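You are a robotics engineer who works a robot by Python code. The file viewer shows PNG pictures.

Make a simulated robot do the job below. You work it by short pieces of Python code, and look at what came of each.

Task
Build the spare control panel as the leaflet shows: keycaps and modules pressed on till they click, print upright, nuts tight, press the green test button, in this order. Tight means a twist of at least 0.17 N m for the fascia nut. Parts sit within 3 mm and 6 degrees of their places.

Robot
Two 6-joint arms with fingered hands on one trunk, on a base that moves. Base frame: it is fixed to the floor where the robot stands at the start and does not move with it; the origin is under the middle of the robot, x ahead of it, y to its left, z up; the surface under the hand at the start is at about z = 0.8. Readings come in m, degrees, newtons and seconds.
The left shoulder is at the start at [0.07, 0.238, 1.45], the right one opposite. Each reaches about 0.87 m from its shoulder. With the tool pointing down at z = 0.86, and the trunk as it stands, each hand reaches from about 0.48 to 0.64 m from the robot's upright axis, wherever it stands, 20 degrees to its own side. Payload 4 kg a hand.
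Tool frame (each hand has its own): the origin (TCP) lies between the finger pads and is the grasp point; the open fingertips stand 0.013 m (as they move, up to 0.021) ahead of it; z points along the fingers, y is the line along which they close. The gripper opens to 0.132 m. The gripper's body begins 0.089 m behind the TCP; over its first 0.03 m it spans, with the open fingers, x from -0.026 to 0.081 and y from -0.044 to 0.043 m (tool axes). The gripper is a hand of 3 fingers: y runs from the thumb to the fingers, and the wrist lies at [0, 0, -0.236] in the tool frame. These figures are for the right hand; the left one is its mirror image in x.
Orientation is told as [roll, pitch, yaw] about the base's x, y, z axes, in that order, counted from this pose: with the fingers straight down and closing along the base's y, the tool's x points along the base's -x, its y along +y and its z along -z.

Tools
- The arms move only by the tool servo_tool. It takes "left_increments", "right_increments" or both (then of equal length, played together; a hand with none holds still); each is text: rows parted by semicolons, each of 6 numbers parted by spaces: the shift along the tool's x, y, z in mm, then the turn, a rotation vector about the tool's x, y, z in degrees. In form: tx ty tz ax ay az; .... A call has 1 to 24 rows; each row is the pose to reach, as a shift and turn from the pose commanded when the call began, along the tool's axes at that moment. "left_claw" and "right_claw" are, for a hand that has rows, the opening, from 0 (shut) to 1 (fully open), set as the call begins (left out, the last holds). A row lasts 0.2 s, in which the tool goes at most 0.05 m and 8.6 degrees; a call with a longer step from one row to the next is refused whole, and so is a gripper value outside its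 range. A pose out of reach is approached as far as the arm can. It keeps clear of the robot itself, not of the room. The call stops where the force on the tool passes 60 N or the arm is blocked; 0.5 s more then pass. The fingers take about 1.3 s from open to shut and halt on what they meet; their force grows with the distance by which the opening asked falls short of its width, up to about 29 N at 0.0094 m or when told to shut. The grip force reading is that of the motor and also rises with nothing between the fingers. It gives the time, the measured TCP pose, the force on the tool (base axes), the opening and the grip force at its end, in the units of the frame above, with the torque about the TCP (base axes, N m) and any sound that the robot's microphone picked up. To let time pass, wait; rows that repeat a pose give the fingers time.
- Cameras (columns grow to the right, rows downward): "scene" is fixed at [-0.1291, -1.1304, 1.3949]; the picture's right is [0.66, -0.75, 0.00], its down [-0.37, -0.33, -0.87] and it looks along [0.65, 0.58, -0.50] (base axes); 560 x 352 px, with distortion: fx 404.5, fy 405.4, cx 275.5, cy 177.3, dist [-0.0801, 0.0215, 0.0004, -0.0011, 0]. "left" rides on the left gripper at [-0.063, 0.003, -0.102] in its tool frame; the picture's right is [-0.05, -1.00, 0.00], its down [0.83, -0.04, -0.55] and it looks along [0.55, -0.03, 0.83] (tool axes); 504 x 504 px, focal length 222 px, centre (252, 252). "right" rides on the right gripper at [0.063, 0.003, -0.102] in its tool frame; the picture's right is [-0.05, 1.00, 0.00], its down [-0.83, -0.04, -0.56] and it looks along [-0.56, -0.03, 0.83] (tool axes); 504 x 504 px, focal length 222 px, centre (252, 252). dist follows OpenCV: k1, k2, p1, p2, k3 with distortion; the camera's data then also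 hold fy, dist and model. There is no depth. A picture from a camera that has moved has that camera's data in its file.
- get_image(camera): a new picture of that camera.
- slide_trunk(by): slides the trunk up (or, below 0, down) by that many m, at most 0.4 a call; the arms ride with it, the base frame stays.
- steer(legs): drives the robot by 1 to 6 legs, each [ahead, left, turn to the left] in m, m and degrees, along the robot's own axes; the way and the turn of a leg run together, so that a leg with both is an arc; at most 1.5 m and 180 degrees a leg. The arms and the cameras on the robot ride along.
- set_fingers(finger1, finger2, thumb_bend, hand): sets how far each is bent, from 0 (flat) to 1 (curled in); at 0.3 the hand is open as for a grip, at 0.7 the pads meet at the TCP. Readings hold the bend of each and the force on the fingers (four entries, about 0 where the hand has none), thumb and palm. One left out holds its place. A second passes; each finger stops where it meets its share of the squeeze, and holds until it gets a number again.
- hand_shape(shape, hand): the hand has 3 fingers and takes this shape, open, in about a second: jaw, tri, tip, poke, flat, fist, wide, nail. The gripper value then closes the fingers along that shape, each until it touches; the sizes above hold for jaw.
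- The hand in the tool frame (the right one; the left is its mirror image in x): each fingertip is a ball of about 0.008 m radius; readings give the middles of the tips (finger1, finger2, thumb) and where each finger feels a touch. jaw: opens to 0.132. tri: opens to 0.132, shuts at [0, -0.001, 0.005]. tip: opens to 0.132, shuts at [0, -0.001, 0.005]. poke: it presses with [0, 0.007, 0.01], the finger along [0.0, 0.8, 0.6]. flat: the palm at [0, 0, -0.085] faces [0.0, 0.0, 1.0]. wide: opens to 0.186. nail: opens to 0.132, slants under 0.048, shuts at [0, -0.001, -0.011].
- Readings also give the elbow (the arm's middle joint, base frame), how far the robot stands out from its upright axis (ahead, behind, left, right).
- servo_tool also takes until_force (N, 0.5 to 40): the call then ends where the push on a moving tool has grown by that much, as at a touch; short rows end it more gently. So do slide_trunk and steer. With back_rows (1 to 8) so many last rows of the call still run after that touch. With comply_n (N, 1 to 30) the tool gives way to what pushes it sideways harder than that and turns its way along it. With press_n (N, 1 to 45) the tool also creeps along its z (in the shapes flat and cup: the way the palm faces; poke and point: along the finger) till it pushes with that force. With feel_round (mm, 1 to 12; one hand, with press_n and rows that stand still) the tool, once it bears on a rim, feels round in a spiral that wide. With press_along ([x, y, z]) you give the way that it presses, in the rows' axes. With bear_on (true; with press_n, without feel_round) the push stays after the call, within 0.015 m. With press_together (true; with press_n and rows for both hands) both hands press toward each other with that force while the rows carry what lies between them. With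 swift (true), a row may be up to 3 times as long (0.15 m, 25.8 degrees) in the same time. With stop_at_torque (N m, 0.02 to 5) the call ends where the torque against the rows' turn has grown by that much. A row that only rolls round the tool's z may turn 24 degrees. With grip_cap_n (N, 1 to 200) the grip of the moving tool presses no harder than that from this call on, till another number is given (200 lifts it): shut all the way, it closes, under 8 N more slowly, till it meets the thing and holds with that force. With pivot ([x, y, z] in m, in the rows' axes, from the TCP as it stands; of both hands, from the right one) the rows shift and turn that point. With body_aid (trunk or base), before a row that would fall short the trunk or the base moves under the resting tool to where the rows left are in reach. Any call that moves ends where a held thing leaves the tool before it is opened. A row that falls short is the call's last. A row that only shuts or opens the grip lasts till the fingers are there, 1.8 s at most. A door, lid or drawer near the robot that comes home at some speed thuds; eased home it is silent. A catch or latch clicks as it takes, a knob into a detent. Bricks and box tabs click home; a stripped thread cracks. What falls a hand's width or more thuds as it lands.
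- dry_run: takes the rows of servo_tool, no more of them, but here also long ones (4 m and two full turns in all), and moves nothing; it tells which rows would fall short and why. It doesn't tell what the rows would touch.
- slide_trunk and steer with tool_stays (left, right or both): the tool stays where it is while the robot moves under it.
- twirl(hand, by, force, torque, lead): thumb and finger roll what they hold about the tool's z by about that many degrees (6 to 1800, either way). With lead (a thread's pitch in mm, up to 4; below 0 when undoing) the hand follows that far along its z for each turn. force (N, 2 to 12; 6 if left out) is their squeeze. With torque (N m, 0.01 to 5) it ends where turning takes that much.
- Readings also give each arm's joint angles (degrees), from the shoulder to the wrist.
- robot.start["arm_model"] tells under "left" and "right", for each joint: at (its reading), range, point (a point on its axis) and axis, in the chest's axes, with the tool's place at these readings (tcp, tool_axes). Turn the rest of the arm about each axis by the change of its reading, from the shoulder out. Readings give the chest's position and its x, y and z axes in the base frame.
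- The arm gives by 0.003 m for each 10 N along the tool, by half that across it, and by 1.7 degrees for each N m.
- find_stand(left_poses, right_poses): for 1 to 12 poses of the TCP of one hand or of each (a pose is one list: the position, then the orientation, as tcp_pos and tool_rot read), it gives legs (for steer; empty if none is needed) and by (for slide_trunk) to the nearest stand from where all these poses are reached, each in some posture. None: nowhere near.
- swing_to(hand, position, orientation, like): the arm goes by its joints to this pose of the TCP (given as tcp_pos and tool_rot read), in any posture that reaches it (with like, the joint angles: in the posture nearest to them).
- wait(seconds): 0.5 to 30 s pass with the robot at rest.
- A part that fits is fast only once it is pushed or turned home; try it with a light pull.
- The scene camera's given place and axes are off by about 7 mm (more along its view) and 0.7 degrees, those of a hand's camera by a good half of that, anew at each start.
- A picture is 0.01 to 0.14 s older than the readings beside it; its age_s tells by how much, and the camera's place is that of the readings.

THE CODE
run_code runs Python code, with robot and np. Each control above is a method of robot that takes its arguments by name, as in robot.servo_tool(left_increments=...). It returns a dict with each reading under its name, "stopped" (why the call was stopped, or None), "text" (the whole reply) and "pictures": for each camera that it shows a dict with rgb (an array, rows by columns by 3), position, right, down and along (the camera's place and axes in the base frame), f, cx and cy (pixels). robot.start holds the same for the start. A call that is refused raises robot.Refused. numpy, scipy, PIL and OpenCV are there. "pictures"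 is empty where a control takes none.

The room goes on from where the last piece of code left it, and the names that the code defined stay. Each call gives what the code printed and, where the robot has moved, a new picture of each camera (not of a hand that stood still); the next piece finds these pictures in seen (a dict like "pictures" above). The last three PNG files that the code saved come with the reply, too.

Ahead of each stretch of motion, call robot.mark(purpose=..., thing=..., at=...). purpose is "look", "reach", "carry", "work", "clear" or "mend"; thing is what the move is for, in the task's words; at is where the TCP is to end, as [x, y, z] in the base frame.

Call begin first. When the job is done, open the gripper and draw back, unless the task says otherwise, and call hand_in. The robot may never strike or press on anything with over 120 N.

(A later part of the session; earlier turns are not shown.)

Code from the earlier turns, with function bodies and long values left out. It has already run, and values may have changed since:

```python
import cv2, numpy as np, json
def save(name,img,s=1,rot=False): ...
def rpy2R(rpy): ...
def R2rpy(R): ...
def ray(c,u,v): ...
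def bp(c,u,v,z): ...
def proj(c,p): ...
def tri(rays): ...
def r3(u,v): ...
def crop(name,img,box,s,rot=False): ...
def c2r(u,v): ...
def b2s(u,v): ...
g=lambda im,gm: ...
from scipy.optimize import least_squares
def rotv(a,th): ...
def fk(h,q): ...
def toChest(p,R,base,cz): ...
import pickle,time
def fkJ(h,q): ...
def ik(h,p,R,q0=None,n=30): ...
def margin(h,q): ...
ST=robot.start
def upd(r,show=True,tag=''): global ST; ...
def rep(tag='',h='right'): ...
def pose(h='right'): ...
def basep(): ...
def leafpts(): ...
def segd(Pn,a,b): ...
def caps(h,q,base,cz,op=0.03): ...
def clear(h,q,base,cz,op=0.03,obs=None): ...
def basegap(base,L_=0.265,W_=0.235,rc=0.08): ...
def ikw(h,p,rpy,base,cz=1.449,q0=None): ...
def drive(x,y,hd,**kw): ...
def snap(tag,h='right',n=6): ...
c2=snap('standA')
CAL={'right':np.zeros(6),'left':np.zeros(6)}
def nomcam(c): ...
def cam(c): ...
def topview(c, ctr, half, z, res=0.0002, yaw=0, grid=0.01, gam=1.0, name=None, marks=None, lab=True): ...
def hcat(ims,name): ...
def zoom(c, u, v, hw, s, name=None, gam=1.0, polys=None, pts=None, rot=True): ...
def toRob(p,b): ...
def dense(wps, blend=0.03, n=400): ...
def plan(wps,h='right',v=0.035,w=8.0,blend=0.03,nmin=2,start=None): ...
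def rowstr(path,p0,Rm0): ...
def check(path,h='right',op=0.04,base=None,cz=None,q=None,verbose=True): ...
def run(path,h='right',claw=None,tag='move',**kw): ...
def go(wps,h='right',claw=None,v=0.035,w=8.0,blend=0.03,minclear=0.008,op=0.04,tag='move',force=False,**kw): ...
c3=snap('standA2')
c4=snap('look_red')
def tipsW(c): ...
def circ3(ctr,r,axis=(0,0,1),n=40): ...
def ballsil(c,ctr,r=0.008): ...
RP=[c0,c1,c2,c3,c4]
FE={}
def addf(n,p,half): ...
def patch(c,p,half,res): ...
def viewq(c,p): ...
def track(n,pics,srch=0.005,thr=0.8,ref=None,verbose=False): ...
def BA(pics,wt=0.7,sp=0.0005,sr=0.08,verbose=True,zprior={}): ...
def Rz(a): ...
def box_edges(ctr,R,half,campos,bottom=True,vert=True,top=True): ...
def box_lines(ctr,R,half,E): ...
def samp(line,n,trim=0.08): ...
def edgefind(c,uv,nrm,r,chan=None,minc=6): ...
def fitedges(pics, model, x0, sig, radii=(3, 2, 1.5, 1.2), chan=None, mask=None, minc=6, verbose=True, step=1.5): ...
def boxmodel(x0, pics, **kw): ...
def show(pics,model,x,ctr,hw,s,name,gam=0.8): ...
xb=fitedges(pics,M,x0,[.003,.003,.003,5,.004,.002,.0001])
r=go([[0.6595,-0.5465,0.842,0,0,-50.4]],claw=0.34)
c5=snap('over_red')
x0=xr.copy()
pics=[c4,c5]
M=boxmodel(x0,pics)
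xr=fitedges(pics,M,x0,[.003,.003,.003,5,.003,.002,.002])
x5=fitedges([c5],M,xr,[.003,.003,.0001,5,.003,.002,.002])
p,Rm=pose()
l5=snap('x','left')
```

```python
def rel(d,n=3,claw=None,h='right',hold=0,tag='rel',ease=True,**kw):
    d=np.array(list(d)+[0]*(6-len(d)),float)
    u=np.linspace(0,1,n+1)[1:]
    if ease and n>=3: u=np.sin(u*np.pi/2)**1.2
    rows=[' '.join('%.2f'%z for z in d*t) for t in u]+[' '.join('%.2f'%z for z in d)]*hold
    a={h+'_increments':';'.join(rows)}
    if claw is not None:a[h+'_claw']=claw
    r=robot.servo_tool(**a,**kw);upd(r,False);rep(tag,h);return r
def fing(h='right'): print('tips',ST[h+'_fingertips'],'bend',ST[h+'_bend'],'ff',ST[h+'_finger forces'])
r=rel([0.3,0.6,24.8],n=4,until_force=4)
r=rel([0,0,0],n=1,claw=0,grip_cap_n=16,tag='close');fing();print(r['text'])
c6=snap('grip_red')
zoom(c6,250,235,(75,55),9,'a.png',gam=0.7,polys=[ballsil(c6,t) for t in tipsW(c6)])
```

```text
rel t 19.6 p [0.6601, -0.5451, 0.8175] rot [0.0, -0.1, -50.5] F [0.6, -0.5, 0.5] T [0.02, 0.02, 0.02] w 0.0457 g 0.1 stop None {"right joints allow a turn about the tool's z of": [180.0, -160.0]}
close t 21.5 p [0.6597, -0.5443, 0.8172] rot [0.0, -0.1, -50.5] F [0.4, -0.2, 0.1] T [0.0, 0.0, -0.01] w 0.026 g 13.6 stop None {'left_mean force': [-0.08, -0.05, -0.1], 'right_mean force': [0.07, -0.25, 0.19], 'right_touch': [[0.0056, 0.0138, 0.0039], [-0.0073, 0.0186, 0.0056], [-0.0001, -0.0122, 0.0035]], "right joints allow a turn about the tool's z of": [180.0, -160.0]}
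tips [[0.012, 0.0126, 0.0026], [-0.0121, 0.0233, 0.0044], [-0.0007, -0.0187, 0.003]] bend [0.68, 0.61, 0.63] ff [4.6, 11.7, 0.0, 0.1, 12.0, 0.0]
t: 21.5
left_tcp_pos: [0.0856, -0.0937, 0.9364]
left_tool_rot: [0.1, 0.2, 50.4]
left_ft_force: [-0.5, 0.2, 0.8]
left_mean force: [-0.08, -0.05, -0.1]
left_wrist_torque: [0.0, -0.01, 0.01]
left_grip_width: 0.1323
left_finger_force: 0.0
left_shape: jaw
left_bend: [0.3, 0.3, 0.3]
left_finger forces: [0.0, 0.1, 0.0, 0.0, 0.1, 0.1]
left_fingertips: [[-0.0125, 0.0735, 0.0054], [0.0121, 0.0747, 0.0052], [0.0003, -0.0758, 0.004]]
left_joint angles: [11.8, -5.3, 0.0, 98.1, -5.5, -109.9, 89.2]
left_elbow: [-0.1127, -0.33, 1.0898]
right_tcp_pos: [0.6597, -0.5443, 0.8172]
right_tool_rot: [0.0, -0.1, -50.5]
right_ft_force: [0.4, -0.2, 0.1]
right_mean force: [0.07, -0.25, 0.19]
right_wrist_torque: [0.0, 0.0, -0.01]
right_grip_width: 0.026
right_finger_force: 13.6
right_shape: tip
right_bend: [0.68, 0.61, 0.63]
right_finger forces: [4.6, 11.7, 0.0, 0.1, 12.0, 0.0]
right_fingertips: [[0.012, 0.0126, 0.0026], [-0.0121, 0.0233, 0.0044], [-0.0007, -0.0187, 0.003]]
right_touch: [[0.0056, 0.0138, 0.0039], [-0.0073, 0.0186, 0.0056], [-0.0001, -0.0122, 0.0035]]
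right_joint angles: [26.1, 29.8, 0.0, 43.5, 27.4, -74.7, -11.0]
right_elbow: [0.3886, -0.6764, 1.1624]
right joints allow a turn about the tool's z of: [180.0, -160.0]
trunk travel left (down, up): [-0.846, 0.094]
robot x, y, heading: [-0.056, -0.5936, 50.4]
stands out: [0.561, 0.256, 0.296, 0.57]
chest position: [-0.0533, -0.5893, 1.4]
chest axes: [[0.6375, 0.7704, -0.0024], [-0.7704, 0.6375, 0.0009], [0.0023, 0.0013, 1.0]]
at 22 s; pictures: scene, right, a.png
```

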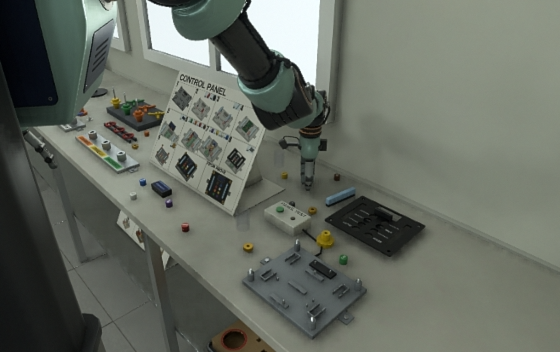

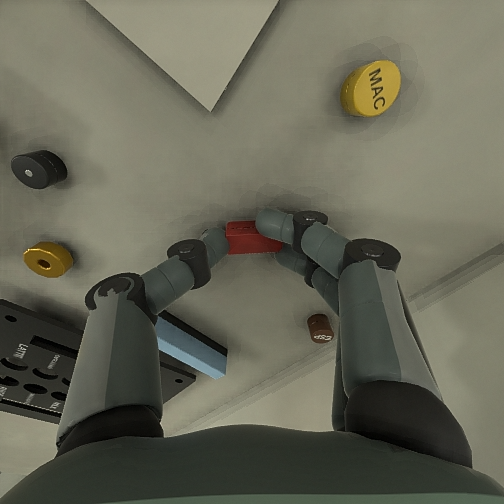

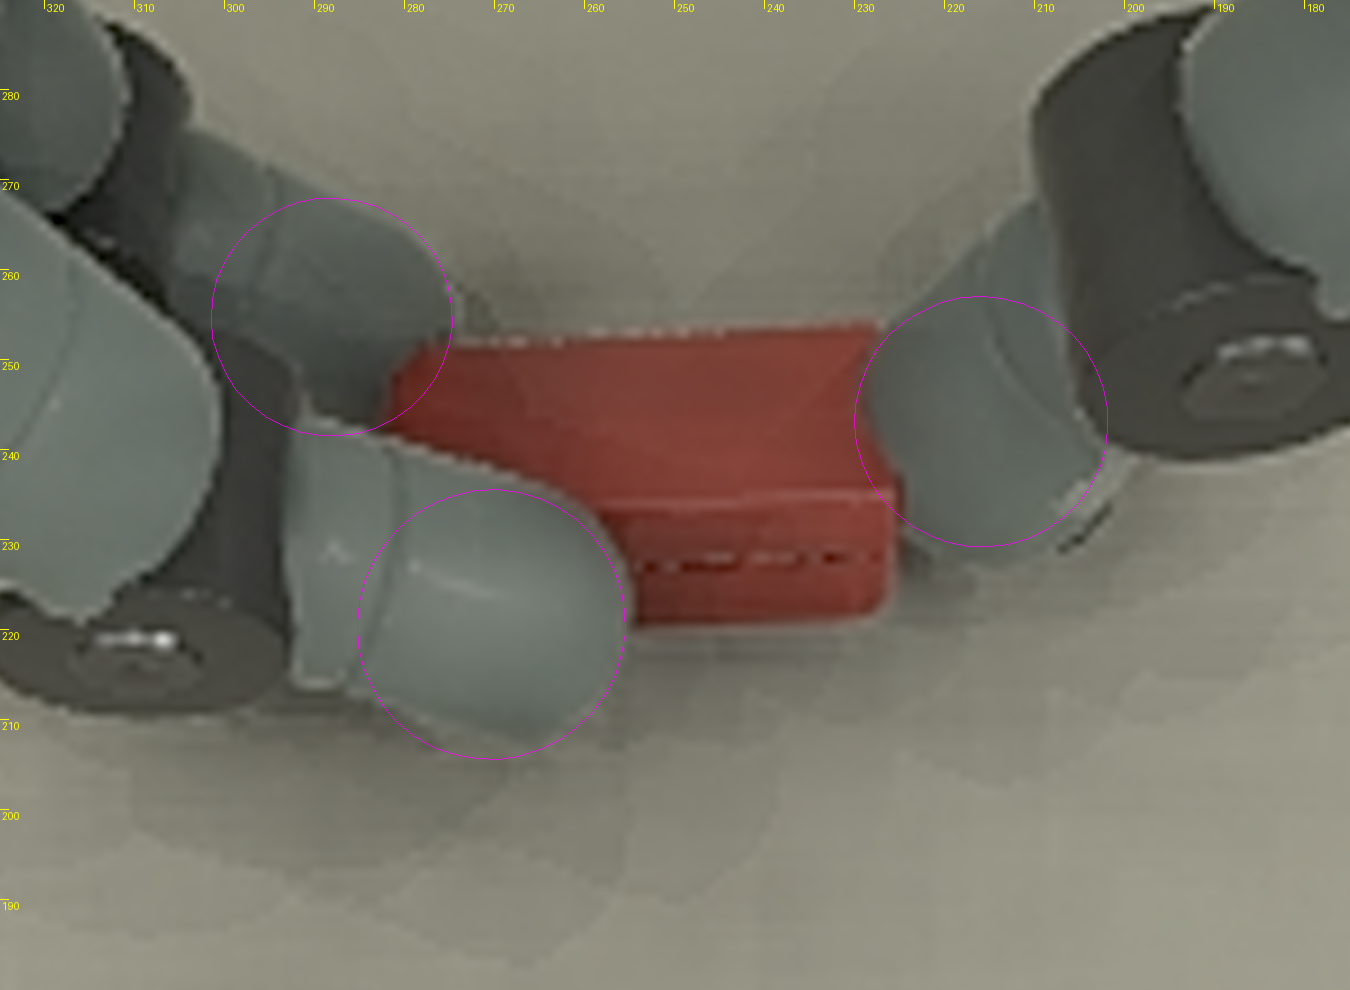

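```python
robot.mark(purpose='carry',thing='red module',at=[0.319,-0.822,0.825])
b,cz=basep()
def swing(p,b,dth): return b[:2]+Rz(dth)[:2,:2]@(np.array(p[:2])-b[:2])
tgt=swing([0.322,-0.822],b,25);print(tgt)
for z in (0.885,0.825): print(ikw('right',[0.322,-0.822,z],[0,0,-94],(b[0],b[1],25.4),cz))
r=go([[0.657,-0.552,0.862,0,0,-52],[0.60,-0.635,0.885,0,0,-62],[tgt[0],tgt[1],0.885,0,0,-69]],blend=0.04);fing()
c7=snap('carry_red');RP.append(c7)
r=robot.steer(legs=[[0,0,-25]]);upd(r,tag='turn');print(r['robot x, y, heading'],r['right_joint angles']);fing()
c8=snap('panel1');RP.append(c8)
save('a.png',c7['rgb'],3,True);save('b.png',c8['rgb'],3,True)
```

```text
[ 0.3831 -0.6409]
(array([-37.8159,  49.1049,   0.    , 123.2122,  37.8933, -76.8205,  54.5625]), np.float64(0.02170359220476405))
(array([-33.2798,  34.8635,   0.    , 112.2985,  29.5708, -75.7799,  42.3273]), np.float64(0.00017898940578661886))
rows 12 ik err 0.1 [] joint margin 21 clear (0.041, 'fore2', 0) q end [-38.  49. 123.  38. -77.  55.]
move t 25.1 p [0.385, -0.6439, 0.8843] rot [0.0, 0.5, -68.8] F [-0.2, 0.4, -0.3] T [0.01, 0.01, -0.04] w 0.0224 g 11.1 stop None {'right_touch': [[0.0061, 0.0149, 0.0038], [-0.0076, 0.0182, 0.0043], [-0.0007, -0.0121, 0.0044]], "right joints allow a turn about the tool's z of": [110.0, -220.0]}
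tips [[0.0114, 0.0137, 0.005], [-0.0121, 0.0233, 0.0044], [-0.0007, -0.0187, 0.003]] bend [0.67, 0.61, 0.63] ff [6.4, 12.4, 0.1, 0.1, 8.3, 0.0]
turn t 26.9 p [0.3234, -0.8223, 0.8843] rot [0.2, 0.0, -93.5] F [-0.7, 0.3, 0.3] T [0.02, -0.01, -0.01] w 0.0223 g 11.1 stop None {'right_touch': [[0.0056, 0.0148, 0.0029], [-0.0074, 0.0188, 0.0053], [0.0, -0.0123, 0.0044]]}
[-0.0554, -0.5906, 25.9] [-39.9, 51.8, 0.0, 123.7, 38.6, -74.1, 56.2]
tips [[0.0114, 0.0137, 0.005], [-0.0114, 0.0218, 0.0051], [-0.0007, -0.0187, 0.003]] bend [0.67, 0.61, 0.63] ff [6.5, 12.4, 0.0, 0.0, 8.2, 0.0]
at 27 s; pictures: scene, right, left, a.png, b.png
```

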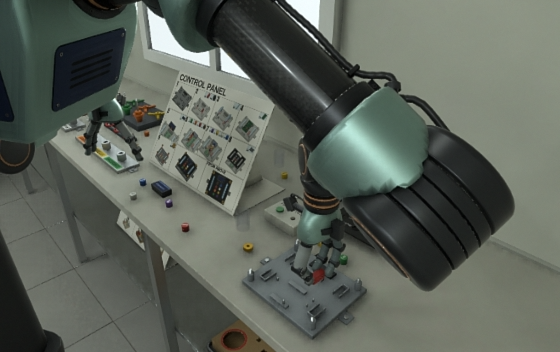

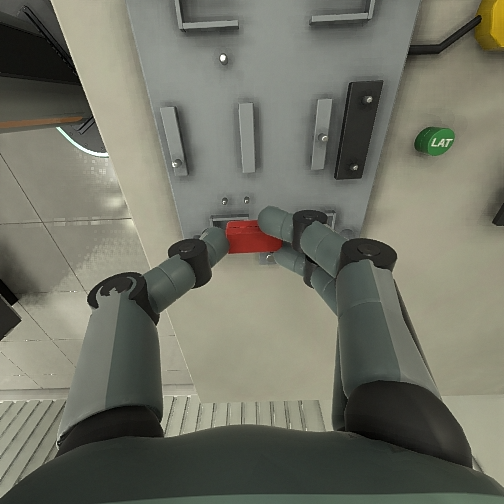

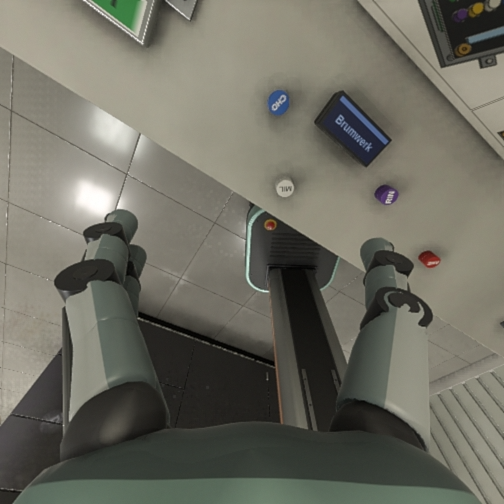

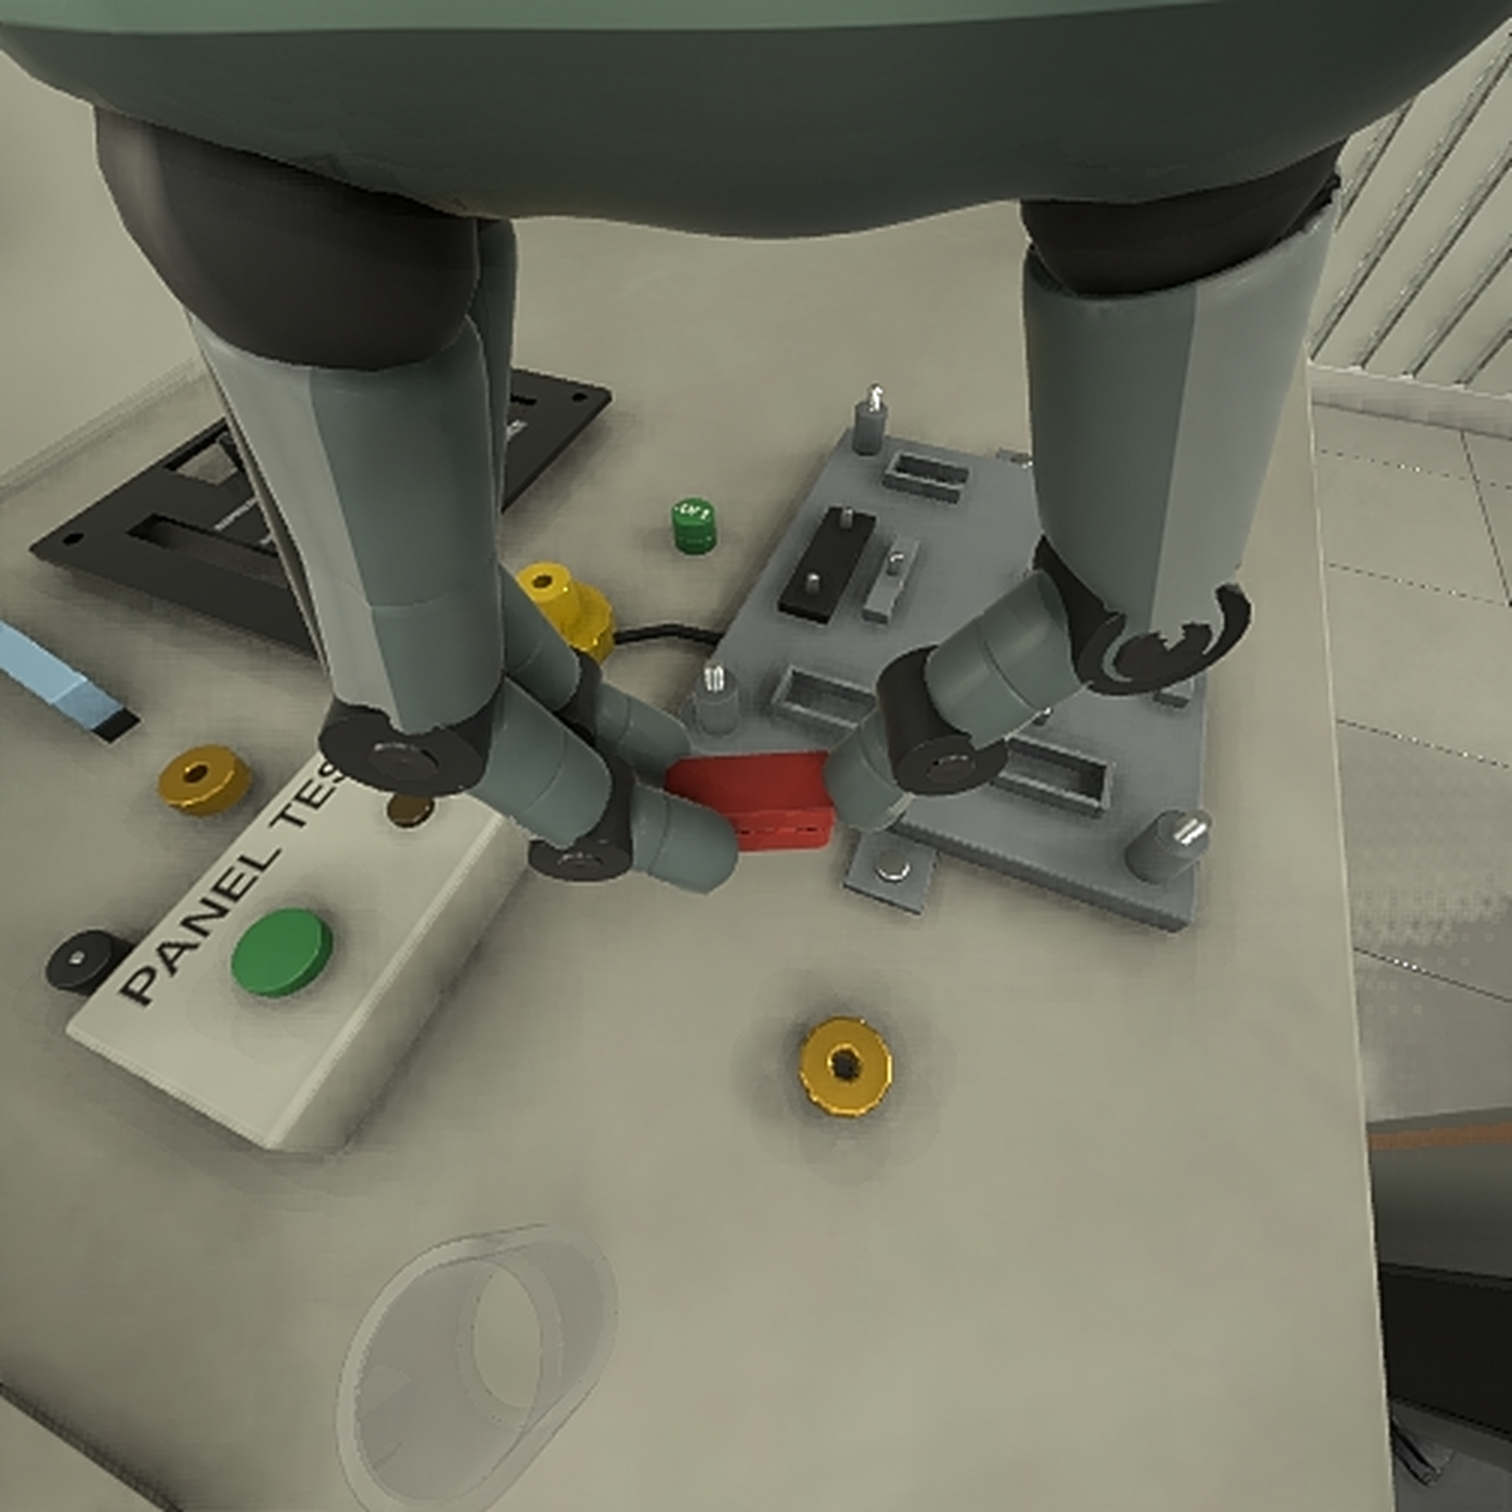

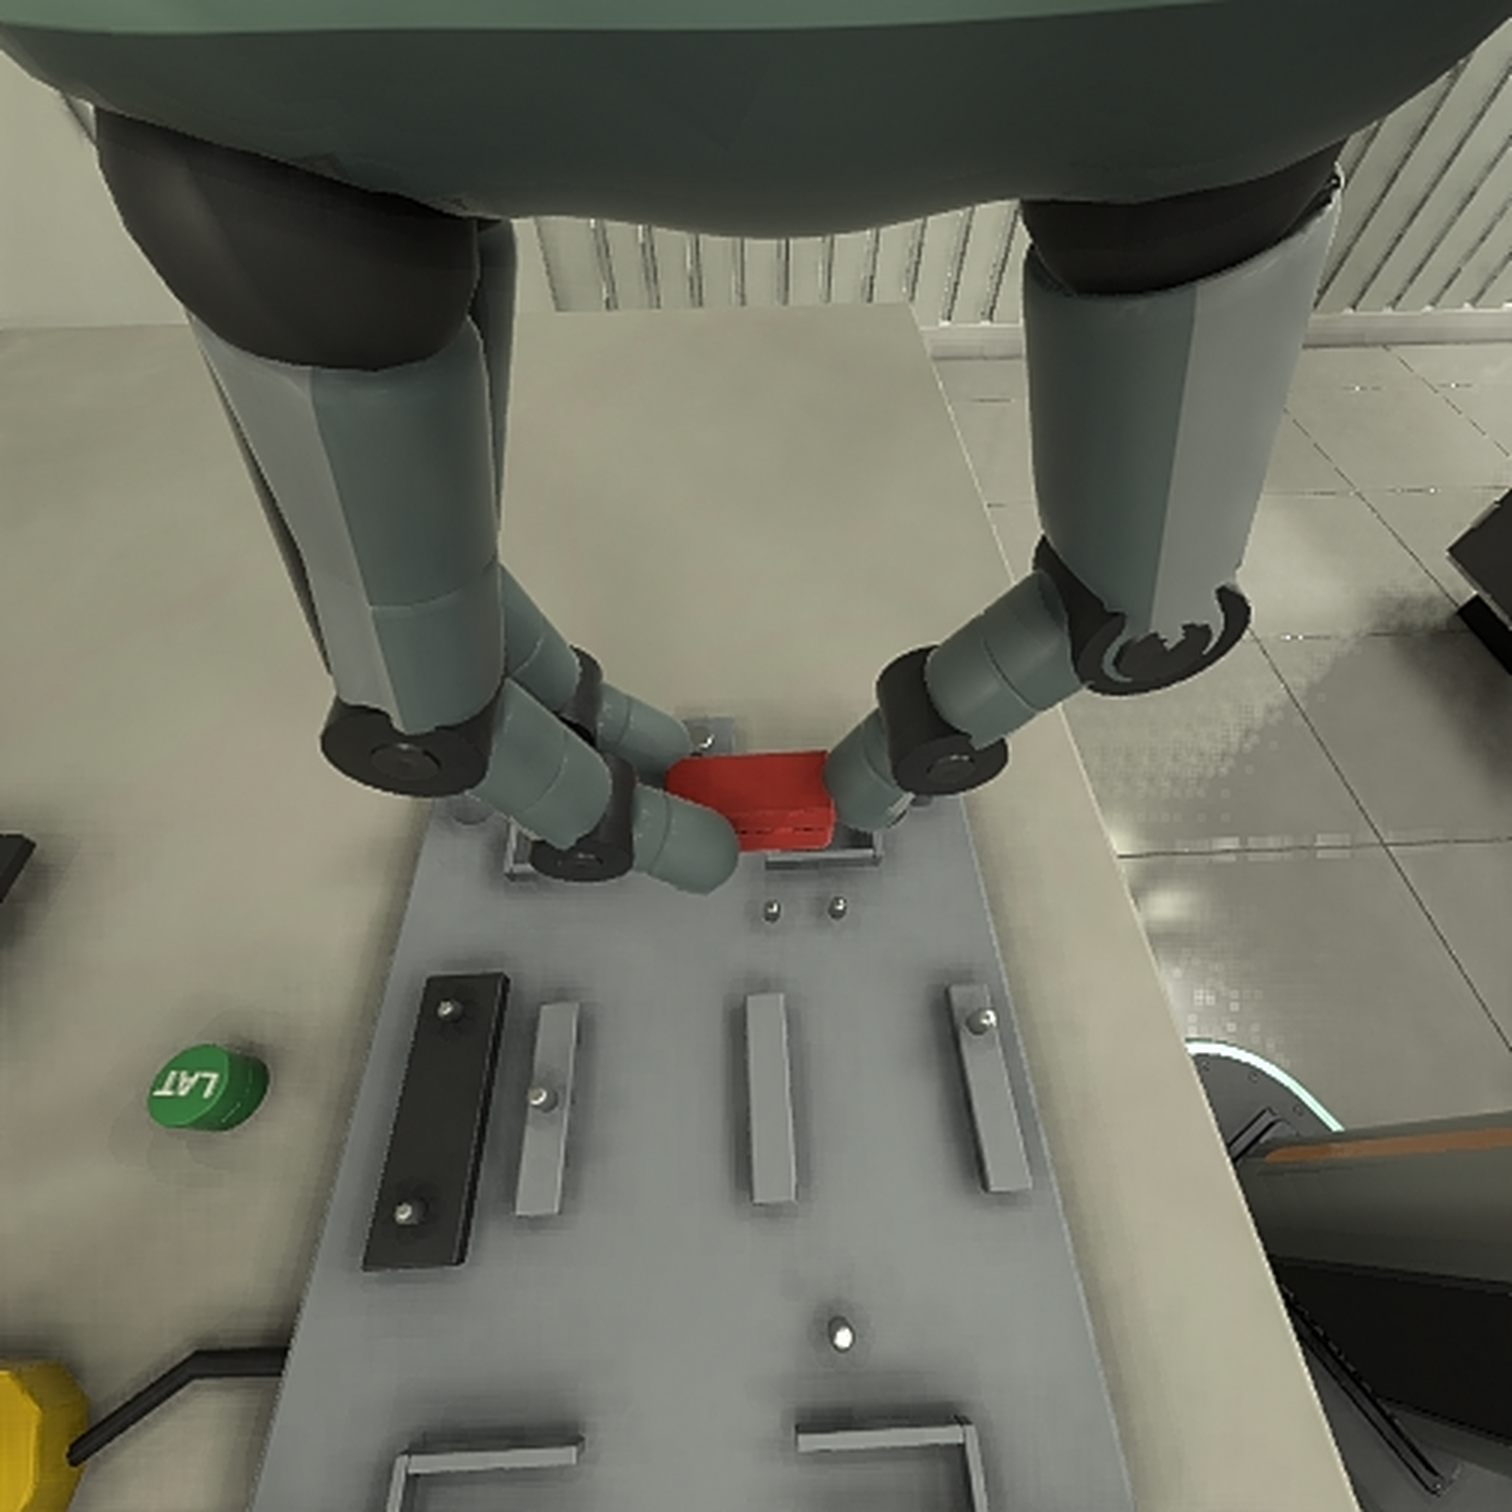

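```python
FE['capG']['p']=np.array([0.4625,-0.7965,0.8165])
addf('hdr1',(0.4155,-0.7585,0.816),0.004);addf('hdr2',(0.395,-0.8175,0.816),0.004);addf('rib1',(0.332,-0.761,0.816),0.006);addf('rib2',(0.383,-0.764,0.816),0.006);addf('rib2b',(0.380,-0.807,0.816),0.006);addf('crad',(0.333,-0.722,0.817),0.004)
for it in range(2):
    for n in FE: track(n,RP,srch=0.004 if it==0 else 0.002,verbose=False,thr=0.78)
    BA(RP,verbose=it==1)
PC=np.array([0.3475,-0.7795]);PY=-3.9
topview(c8,PC,(0.09,0.11),0.816,res=0.00016,yaw=PY,grid=0.01,name='a.png')
topview(c7,PC,(0.09,0.11),0.816,res=0.00016,yaw=PY,grid=0.01,name='b.png')
```

```text
cal mm [ 1.87  1.58 -4.05] +- [0.37 0.28 0.4 ] deg [-0.48 -0.02  0.32] +- [0.08 0.09 0.08]
rms px 0.19 tips [-0.1 -1.   0.3  0.1 -0.5  0.5  0.1  0.9 -0.1 -1.4]
  start [ 0.2  -0.17  0.06] [-0.02 -0.01  0.05]
  leaflet [-0.55  0.65 -0.36] [0.06 0.06 0.03]
  standA [0.09 0.23 0.19] [0.02 0.   0.01]
  standA2 [-0.21 -0.9  -0.35] [-0.03  0.01 -0.11]
  look_red [0.31 0.52 0.14] [ 0.03 -0.01 -0.04]
  over_red [-0.26 -0.02  0.22] [-0.    0.02 -0.  ]
  carry_red [ 0.21 -0.39  0.23] [-0.01 -0.01 -0.03]
  panel1 [ 0.07 -0.04 -0.23] [-0.02  0.    0.01]
  nutA [ 0.3546 -0.6171  0.8142] 3 0.12
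  nutB [ 0.5705 -0.6348  0.813 ] 3 0.12
  buz [ 0.5519 -0.5751  0.8157] 6 0.14
  btn [ 0.4896 -0.595   0.8374] 3 0.12
  led [ 0.4854 -0.6368  0.8314] 2 0.02
  PAN [ 0.5118 -0.5834  0.8317] 4 0.02
  TEST [ 0.509  -0.637   0.8321] 2 0.0
  capR [ 0.306  -0.4478  0.8167] 4 0.1
  capP [ 0.3429 -0.3312  0.8171] 4 0.09
  capG [ 0.4606 -0.7932  0.8189] 4 0.2
  capW [ 0.2978 -0.229   0.8172] 2 0.03
  capB [ 0.3572 -0.179   0.8173] 3 0.19
  disp [ 0.3722 -0.2541  0.8197] 4 0.09
  tabL [ 0.3533 -0.6715  0.8082] 3 0.06
  foot [ 0.6045 -0.5104  0.8051] 4 0.21
  ytop [ 0.4926 -0.7324  0.8315] 4 0.25
  hdrL [ 0.4147 -0.7583  0.8155] 4 1.05
  hdrR [ 0.3959 -0.8191  0.8154] 2 0.15
  capY [ 0.6579 -0.4606  0.8168] 2 0.04
  capBr [ 0.7496 -0.5788  0.8177] 4 0.16
  hdr1 [ 0.4144 -0.7571  0.8155] 4 1.47
  hdr2 [ 0.3942 -0.8135  0.8196] 3 1.03
  rib2 [ 0.3821 -0.7607  0.8196] 4 0.36
  rib2b [ 0.3788 -0.8023  0.8208] 3 0.1
  crad [ 0.3336 -0.7217  0.8126] 3 0.14
at 27 s; pictures: a.png, b.png
```

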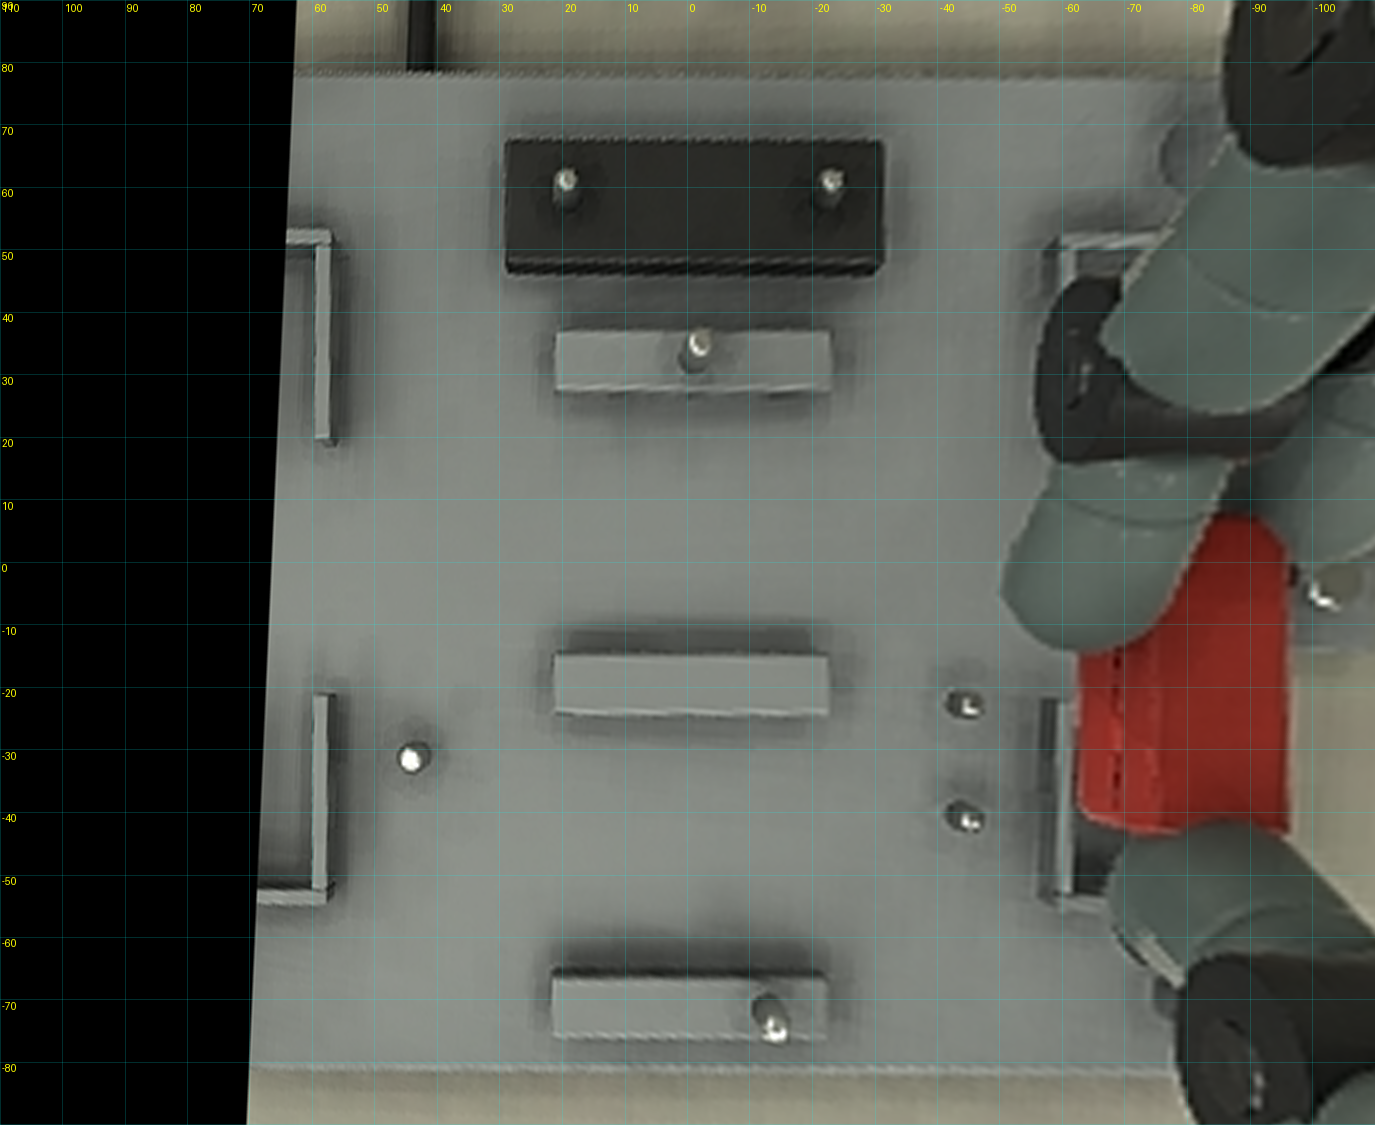

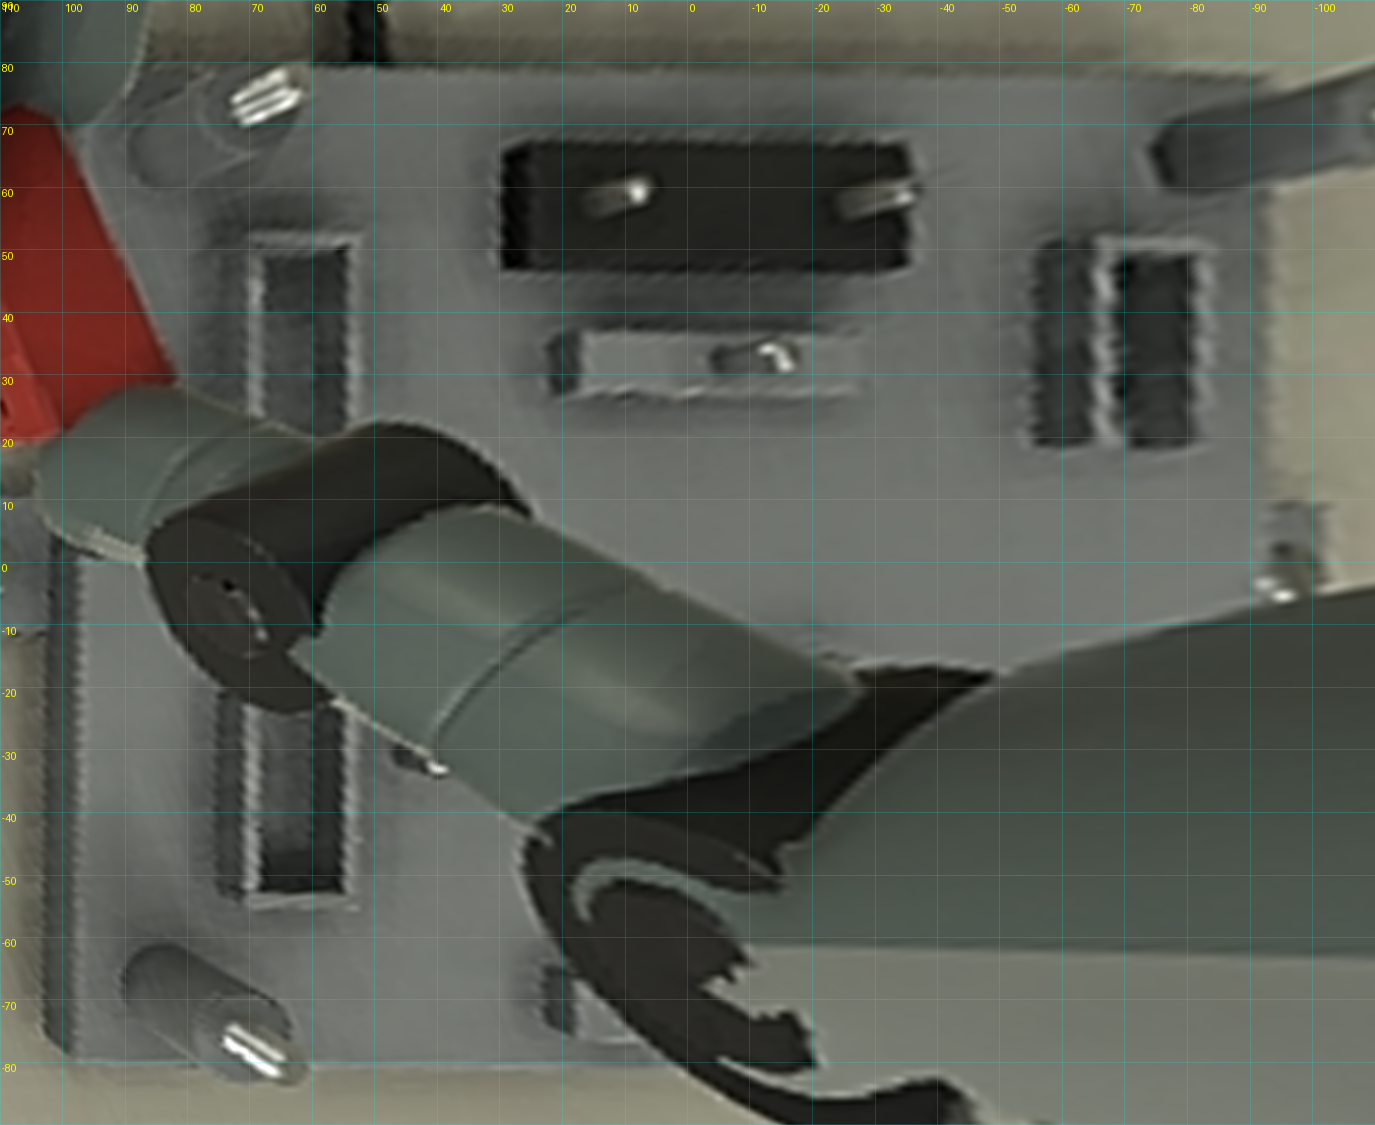

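```python
for n in ('hdrL','hdrR','hdr1','hdr2','rib1','rib2','rib2b','crad','foot'): FE.pop(n,None)
BA(RP,verbose=False);print(CAL['right'][:3]*1000,np.degrees(CAL['right'][3:]))
def handmask(c):
    if 'hm' in c: return c['hm']
    m=np.zeros((504,504),np.uint8);tp=proj(cam(c),tipsW(c));y=np.abs(c['tips'][:,1])*1000
    I=lambda v,xs,ys:np.array([np.interp(v,xs,[a[k] for a in ys]) for k in (0,1)])
    def chain(Q,rs):
        for (a,ra),(b,rb) in zip(zip(Q[:-1],rs[:-1]),zip(Q[1:],rs[1:])):
            for t in np.linspace(0,1,25): p=np.array(a)*(1-t)+np.array(b)*t;cv2.circle(m,(int(p[0]),int(p[1])),int(ra*(1-t)+rb*t),255,-1)
    chain([(402,440),I(y[0],[5,13,32,74],[(355,252),(370,254),(404,260),(428,265)]),I(y[0],[5,13,32,50,74],[(297,218),(311,218),(345,220),(372,220),(400,220)]),tp[0]],[72,38,25,20])
    chain([(385,430),I(y[1],[5,23,32,74],[(335,300),(358,300),(375,300),(400,300)]),I(y[1],[5,23,32,50,74],[(288,262),(315,262),(333,260),(358,258),(380,255)]),tp[1]],[55,28,21,18])
    chain([(105,440),I(y[2],[8,19,32,75],[(130,287),(115,290),(93,298),(83,300)]),I(y[2],[8,19,32,50,75],[(205,249),(188,250),(167,252),(138,253),(101,255)]),tp[2]],[62,35,26,19])
    m[418:]=255
    if c.get('held') is not None:
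        cv2.fillConvexPoly(m,cv2.convexHull(np.array(c['held']).astype(np.int32)),255);
    c['hm']=m;return m
def nohand(c,uv,Pn=None):
    m=handmask(c);i=np.clip(uv.round().astype(int),0,503);return m[i[:,1],i[:,0]]==0
for c in (c7,c8): c['held']=[(220,215),(290,215),(290,258),(220,258)]
PG=dict(cx=0.3465,cy=-0.7795,yaw=-3.95,zp=0.8135,hu=0.081,hv=0.096,uh=0.0575,hhu=0.010,hhv=0.030,zh=0.004,r1=0.032,r2=-0.0195,r3=-0.071,rhu=0.005,rhv=0.022,zr=0.005,cv=0.066,ci=0.0065,cw=0.0022,c0=0.020,c1=0.051,zc=0.007,pu=0.068,pv=0.083,pr=0.006,zpo=0.018)
def P2W(g,uvz):
    uvz=np.atleast_2d(np.array(uvz,float));return np.array([g['cx'],g['cy'],g['zp']])+uvz@Rz(g['yaw']).T
def W2P(g,p): return (np.atleast_2d(p)-np.array([g['cx'],g['cy'],g['zp']]))@Rz(g['yaw'])
def rect(u0,u1,v0,v1,z): return [np.array([[u0,v0,z],[u1,v0,z]]),np.array([[u1,v0,z],[u1,v1,z]]),np.array([[u1,v1,z],[u0,v1,z]]),np.array([[u0,v1,z],[u0,v0,z]])]
def panel_local(g,parts=('plate','hdr','ribs','cradL','cradR','posts')):
    Ls=[]
    if 'plate' in parts: Ls+=rect(-g['hu'],g['hu'],-g['hv'],g['hv'],0)
    if 'hdr' in parts: Ls+=rect(g['uh']-g['hhu'],g['uh']+g['hhu'],-g['hhv'],g['hhv'],g['zh'])
    if 'ribs' in parts:
        for k in ('r1','r2','r3'): Ls+=rect(g[k]-g['rhu'],g[k]+g['rhu'],-g['rhv'],g['rhv'],g['zr'])
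    for sv in (-1,1):
        if ('cradL' if sv>0 else 'cradR') not in parts: continue
        for su in (-1,1):
            for w in (0,g['cw']):
                a=g['ci']+w;e=su*(g['c1']+w);z=g['zc'];v=sv*g['cv']
                Ls+=[np.array([[su*g['c0'],v-a,z],[e,v-a,z]]),np.array([[su*g['c0'],v+a,z],[e,v+a,z]]),np.array([[e,v-a,z],[e,v+a,z]])]
    if 'posts' in parts:
        for su in (-1,1):
            for sv in (-1,1): Ls.append(circ3([su*g['pu'],sv*g['pv'],g['zpo']],g['pr'],n=24))
    return Ls
def delta_world(c,d,Ls):
    # the picture's pose error d (3 shifts, 3 turns about the camera), as a move of the model
    o=cam(c)['position'];Rd=rotv(d[3:]/(np.linalg.norm(d[3:])+1e-12),np.linalg.norm(d[3:]));return [(l-o-d[:3])@Rd+o for l in Ls]
KEYS=list(PG);pics=[c2,c3,c7,c8]
def Mp(x,c):
    g=dict(zip(KEYS,x));i=[k['tag'] for k in pics].index(c['tag']);T=np.array([g['cx'],g['cy'],g['zp']]);Rg=Rz(g['yaw'])
    return delta_world(c,x[len(KEYS)+6*i:len(KEYS)+6*i+6],[T+l@Rg.T for l in panel_local(g)])
sig=[{'yaw':1,'cw':0.0003,'ci':0.0005,'pr':0.0005,'zpo':0.003}.get(k,0.002) for k in KEYS]+([0.0004]*3+[0.001]*3)*len(pics)
t0=time.time()
xp=fitedges(pics,Mp,list(PG.values())+[0]*6*len(pics),sig,radii=(2.5,1.5,1.0,1.0),mask=nohand,minc=4,verbose=False,step=2)
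print({k:round(v*(1 if k=='yaw' else 1000),2) for k,v in zip(KEYS,xp)},(xp[len(KEYS):].reshape(-1,6)*1000).round(2),time.time()-t0)
zoom(c8,270,115,(150,115),5,'a.png',polys=Mp(xp,c8))
zoom(c7,195,290,(110,100),6,'b.png',polys=Mp(xp,c7))
zoom(c2,105,85,(110,85),6,'c.png',polys=Mp(xp,c2))
```

```text
[ 1.8341  1.5236 -4.0619] [-0.4982 -0.0128  0.3175]
{'cx': np.float64(346.07), 'cy': np.float64(-779.5), 'yaw': np.float64(-4.32), 'zp': np.float64(813.42), 'hu': np.float64(80.9), 'hv': np.float64(96.16), 'uh': np.float64(57.94), 'hhu': np.float64(10.67), 'hhv': np.float64(30.79), 'zh': np.float64(4.04), 'r1': np.float64(32.79), 'r2': np.float64(-17.99), 'r3': np.float64(-68.67), 'rhu': np.float64(4.71), 'rhv': np.float64(21.52), 'zr': np.float64(6.32), 'cv': np.float64(65.6), 'ci': np.float64(6.57), 'cw': np.float64(2.25), 'c0': np.float64(20.0), 'c1': np.float64(50.33), 'zc': np.float64(7.58), 'pu': np.float64(69.31), 'pv': np.float64(84.07), 'pr': np.float64(4.6), 'zpo': np.float64(18.7)} [[ 0.1   0.01  0.1   0.47 -0.18  0.65]
 [ 0.17  0.3  -0.14 -0.59 -0.31 -0.05]
 [-0.02 -0.45  0.06  1.72 -0.28  0.34]
 [-0.49 -0.   -0.02  1.38 -4.12 -1.5 ]] 72.36335587501526
at 27 s; pictures: a.png, b.png, c.png
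```

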